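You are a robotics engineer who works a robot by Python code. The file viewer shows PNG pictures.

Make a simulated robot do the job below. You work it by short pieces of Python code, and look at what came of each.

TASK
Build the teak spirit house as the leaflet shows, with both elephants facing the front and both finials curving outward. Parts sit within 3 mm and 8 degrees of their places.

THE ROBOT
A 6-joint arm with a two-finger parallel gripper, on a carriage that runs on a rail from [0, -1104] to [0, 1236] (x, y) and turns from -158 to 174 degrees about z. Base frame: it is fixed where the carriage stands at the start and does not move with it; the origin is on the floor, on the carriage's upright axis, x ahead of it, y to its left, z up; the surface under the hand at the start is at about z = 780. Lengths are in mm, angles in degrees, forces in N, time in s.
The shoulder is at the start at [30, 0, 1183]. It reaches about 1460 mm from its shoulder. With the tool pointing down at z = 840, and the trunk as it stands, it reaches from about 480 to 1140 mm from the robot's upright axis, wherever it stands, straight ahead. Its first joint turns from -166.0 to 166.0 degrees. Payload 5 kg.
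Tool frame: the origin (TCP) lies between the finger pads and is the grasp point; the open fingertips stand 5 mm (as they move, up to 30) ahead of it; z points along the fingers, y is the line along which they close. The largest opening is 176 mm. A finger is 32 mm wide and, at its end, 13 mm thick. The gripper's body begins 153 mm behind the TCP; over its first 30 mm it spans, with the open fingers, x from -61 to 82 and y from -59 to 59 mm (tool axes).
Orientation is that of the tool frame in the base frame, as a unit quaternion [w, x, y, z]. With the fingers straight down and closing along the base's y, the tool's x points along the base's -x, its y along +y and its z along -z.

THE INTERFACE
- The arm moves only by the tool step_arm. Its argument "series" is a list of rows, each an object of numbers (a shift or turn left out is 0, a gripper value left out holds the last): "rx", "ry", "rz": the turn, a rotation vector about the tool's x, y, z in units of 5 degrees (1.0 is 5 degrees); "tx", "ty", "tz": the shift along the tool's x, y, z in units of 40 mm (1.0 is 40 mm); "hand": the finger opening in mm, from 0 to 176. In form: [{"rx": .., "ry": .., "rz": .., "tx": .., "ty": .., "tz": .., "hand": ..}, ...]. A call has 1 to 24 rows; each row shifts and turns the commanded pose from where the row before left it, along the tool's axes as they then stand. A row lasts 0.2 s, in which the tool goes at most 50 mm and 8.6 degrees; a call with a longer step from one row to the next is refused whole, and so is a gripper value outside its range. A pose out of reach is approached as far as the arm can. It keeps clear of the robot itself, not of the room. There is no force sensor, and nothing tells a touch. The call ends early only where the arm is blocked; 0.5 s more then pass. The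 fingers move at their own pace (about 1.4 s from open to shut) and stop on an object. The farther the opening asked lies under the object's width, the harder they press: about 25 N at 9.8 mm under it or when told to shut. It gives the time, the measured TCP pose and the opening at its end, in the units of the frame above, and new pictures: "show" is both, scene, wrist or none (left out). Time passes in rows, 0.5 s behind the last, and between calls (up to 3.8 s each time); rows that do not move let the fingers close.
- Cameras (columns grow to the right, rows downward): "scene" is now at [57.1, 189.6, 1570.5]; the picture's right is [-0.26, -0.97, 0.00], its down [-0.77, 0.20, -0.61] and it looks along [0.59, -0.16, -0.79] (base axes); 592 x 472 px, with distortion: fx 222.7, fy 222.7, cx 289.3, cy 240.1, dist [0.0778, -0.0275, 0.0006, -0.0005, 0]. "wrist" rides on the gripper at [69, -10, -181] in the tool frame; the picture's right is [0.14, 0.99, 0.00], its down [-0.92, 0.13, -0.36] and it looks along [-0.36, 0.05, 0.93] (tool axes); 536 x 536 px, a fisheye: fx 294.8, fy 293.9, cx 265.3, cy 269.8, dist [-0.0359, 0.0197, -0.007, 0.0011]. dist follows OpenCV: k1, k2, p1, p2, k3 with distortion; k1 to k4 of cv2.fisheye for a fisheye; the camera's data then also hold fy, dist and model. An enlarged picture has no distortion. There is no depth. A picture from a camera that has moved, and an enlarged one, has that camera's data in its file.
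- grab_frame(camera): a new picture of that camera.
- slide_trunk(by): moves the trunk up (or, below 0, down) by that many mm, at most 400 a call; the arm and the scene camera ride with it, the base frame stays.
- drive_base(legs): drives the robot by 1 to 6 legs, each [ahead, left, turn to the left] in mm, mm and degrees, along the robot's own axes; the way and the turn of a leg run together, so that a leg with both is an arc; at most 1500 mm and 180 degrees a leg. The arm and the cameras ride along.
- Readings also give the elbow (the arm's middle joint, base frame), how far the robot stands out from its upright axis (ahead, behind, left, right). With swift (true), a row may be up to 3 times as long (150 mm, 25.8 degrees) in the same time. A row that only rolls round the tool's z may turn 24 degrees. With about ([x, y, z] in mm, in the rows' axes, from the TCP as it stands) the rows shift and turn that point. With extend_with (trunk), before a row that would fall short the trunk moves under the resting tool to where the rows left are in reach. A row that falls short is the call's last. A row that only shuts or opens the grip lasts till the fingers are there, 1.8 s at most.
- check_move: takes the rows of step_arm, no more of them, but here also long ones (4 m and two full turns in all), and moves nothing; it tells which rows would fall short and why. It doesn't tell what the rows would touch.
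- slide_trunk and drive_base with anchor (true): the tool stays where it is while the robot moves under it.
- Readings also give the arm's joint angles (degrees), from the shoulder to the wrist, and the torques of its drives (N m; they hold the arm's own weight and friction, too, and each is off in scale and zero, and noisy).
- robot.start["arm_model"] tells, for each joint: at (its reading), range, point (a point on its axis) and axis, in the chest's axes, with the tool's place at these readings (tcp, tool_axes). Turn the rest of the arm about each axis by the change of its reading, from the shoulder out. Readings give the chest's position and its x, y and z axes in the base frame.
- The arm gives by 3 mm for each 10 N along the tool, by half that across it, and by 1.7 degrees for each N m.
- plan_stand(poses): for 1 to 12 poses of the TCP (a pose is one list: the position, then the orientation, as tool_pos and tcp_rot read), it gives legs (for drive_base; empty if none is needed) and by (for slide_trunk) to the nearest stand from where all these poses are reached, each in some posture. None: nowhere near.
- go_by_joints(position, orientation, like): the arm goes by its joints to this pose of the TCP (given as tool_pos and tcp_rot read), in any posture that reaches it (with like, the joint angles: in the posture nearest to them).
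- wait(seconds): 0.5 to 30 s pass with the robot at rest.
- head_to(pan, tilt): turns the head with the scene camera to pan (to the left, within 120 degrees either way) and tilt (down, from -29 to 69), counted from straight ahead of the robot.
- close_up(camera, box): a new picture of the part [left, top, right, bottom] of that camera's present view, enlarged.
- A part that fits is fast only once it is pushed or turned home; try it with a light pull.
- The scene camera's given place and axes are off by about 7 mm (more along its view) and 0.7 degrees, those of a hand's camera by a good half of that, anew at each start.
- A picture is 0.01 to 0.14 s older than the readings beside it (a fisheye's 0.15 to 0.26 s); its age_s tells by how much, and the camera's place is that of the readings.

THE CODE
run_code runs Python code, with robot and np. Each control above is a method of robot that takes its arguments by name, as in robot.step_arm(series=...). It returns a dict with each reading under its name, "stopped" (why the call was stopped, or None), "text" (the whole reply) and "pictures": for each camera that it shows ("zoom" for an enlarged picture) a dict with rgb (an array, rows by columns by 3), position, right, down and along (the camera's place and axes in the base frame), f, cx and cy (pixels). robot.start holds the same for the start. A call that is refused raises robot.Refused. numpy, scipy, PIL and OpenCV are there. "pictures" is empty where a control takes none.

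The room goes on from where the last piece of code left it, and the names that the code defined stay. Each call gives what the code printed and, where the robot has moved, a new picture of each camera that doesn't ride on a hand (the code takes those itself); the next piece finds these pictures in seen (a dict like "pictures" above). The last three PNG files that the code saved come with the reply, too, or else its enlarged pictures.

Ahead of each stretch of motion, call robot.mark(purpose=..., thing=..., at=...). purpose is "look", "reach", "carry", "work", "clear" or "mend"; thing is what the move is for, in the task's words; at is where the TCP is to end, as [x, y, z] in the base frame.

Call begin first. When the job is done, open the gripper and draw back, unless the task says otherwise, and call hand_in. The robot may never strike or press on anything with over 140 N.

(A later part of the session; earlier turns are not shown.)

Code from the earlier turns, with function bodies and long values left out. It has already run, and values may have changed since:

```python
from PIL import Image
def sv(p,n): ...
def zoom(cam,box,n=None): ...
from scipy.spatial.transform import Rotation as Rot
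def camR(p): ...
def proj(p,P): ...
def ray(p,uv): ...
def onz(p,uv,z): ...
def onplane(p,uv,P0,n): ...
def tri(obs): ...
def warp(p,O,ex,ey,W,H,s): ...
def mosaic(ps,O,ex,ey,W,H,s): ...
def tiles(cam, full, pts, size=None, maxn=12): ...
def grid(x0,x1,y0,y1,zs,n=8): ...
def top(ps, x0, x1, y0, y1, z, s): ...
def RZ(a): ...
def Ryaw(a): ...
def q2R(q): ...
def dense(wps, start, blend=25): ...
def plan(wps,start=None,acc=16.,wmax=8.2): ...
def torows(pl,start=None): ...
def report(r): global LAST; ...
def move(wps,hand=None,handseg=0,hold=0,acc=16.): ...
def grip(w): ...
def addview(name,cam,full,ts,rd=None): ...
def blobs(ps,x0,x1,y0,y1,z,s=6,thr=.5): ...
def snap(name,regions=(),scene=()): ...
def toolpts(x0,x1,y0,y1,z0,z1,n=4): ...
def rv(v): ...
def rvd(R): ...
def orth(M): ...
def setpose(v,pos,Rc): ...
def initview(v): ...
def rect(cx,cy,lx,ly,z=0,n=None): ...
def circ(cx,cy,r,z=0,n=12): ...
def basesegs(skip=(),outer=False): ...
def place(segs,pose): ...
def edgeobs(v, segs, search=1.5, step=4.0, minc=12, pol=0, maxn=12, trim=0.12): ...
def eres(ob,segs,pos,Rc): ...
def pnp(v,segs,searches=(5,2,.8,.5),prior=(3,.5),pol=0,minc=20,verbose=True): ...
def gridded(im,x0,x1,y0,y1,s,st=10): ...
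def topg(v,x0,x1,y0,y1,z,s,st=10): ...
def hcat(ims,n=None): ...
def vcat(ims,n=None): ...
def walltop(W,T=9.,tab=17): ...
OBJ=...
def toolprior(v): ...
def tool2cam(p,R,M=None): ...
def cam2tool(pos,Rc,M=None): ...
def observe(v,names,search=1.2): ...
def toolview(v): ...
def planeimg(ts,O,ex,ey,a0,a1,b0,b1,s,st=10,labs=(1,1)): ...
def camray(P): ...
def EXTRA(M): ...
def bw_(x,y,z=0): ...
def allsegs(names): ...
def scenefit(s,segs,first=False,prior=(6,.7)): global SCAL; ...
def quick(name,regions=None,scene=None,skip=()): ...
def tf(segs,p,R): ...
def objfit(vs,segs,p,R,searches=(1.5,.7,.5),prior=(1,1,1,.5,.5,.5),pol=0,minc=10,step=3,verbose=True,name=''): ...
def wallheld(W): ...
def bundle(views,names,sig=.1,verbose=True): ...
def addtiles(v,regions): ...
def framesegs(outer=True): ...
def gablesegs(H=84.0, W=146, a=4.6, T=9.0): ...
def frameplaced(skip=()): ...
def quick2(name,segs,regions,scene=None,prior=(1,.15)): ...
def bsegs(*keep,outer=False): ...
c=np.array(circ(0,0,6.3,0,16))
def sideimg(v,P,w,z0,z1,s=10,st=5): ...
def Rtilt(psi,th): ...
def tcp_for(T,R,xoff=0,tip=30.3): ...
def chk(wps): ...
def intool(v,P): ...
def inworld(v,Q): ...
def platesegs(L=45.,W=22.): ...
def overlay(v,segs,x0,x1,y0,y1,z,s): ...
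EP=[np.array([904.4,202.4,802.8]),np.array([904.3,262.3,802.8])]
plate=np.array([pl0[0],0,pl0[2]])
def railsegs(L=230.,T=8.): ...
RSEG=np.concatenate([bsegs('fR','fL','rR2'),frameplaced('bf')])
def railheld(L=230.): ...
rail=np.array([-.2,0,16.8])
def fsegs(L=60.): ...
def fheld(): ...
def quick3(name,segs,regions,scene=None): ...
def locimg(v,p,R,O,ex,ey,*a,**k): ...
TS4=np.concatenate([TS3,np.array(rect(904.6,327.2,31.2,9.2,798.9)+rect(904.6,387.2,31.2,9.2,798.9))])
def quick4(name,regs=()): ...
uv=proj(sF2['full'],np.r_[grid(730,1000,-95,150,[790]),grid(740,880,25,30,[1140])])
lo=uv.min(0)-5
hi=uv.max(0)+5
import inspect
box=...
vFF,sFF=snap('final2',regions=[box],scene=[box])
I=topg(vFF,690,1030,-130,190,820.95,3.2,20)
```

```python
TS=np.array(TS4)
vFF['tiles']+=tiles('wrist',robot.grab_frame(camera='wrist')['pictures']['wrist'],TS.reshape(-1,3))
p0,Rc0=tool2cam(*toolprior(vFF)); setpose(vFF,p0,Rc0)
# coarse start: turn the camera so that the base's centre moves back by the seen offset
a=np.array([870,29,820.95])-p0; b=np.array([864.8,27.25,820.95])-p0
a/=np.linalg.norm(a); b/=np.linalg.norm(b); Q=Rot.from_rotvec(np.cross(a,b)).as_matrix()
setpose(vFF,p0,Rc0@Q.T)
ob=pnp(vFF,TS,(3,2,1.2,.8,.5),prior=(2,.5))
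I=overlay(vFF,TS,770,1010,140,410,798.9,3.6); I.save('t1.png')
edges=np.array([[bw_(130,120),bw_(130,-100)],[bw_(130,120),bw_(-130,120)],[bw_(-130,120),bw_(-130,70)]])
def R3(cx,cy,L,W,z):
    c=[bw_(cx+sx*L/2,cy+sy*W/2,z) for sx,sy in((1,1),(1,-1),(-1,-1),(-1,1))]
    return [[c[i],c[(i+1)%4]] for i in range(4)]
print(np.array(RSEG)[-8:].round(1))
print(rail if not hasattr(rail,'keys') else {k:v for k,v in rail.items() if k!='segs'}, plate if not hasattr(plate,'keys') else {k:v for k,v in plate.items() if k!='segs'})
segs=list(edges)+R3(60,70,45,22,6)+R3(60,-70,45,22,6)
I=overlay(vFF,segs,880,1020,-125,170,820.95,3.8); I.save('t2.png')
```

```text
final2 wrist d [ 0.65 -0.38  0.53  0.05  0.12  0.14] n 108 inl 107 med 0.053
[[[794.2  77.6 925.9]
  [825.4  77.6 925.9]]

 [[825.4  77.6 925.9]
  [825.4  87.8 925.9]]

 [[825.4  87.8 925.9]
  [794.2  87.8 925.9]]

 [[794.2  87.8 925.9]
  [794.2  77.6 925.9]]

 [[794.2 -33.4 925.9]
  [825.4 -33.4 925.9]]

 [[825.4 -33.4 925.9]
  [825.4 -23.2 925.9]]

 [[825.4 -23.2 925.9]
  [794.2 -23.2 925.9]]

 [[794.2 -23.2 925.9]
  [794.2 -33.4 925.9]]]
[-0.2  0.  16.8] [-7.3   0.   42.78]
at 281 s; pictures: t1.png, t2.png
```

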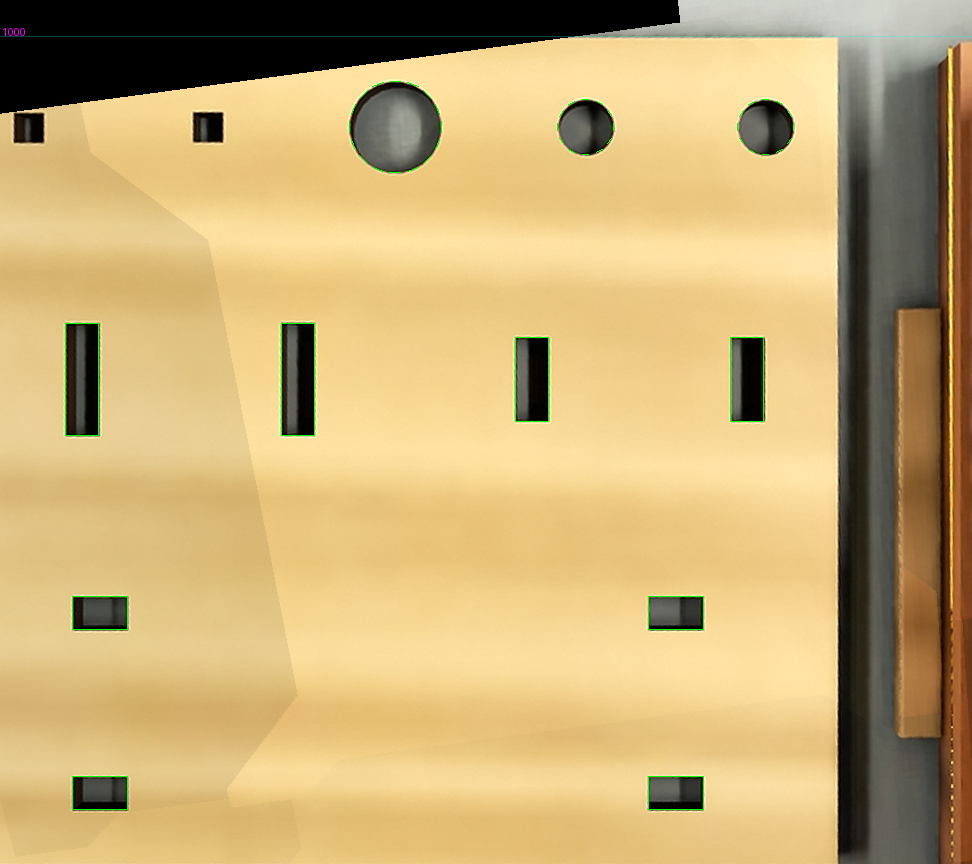

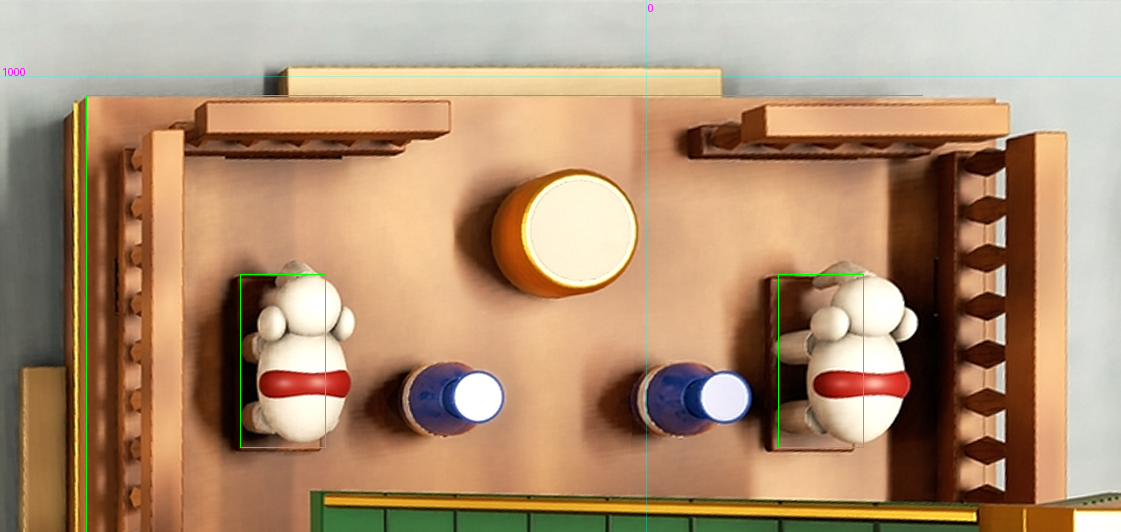

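```python
print(EP)
ims=[]
for cy in (70,-70):
    c=bw_(60,cy)
    ims.append(topg(vFF,c[0]-32,c[0]+32,c[1]-32,c[1]+22,820.95,10,5))
hcat(ims).save('t1.png')
# rail tops: height from the sideways shift of their top edges
o=vFF['pose'][0]; print(o)
s=3.8
def pt(u,v): return np.array([1020-v/s,170-u/s,820.95])
def zfrom(u,v,ytrue):
    P=pt(u,v); t=(ytrue-o[1])/(P[1]-o[1]); Q=o+(P-o)*t; return (Q-OBJ['base']['pose'][:3]).round(1)
print('side L top edges',zfrom(155,131,27.25+112),zfrom(185,131,27.25+104))
print('side R top edges',zfrom(1035,133,27.25-104),zfrom(1066,133,27.25-112))
print('front L ends',pt(207,102),pt(450,102),'front R ends',pt(765,104),pt(1009,104))
```

```text
[array([904.7, 202.4, 802.8]), array([904.6, 262.3, 802.8])]
[ 902.43  249.78 1364.98]
side L top edges [113.8 112.   45.3] [114.3 104.   42.1]
side R top edges [ 114.2 -104.    39.6] [ 114.3 -112.    38.9]
front L ends [993.16 115.53 820.95] [993.16  51.58 820.95] front R ends [992.63 -31.32 820.95] [992.63 -95.53 820.95]
at 281 s; pictures: t1.png
```

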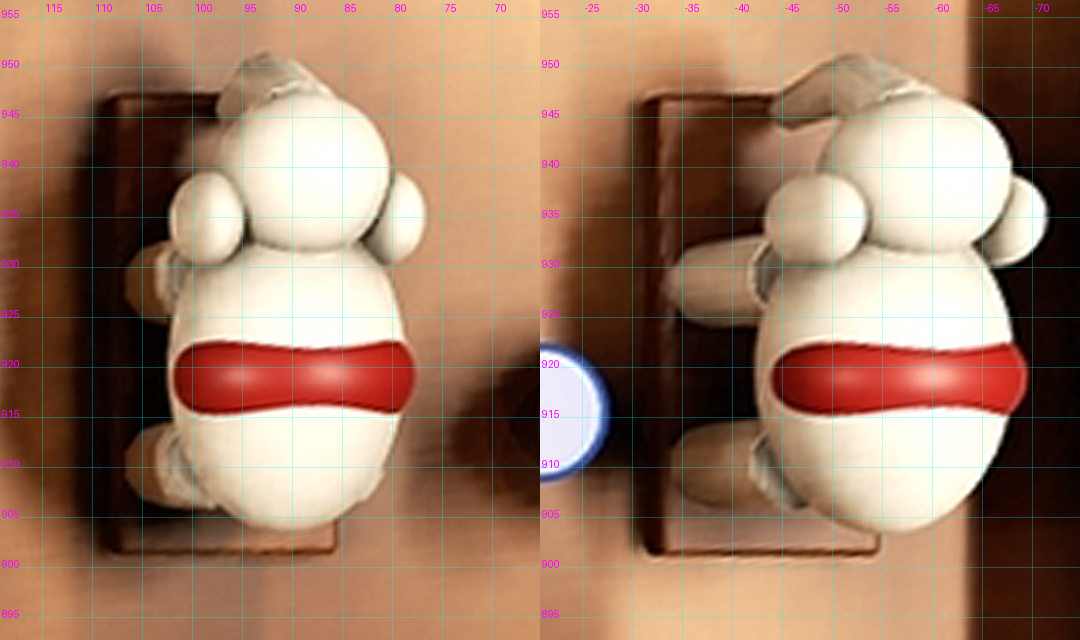

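Request:
hand_in()

```text
Handed in.
```

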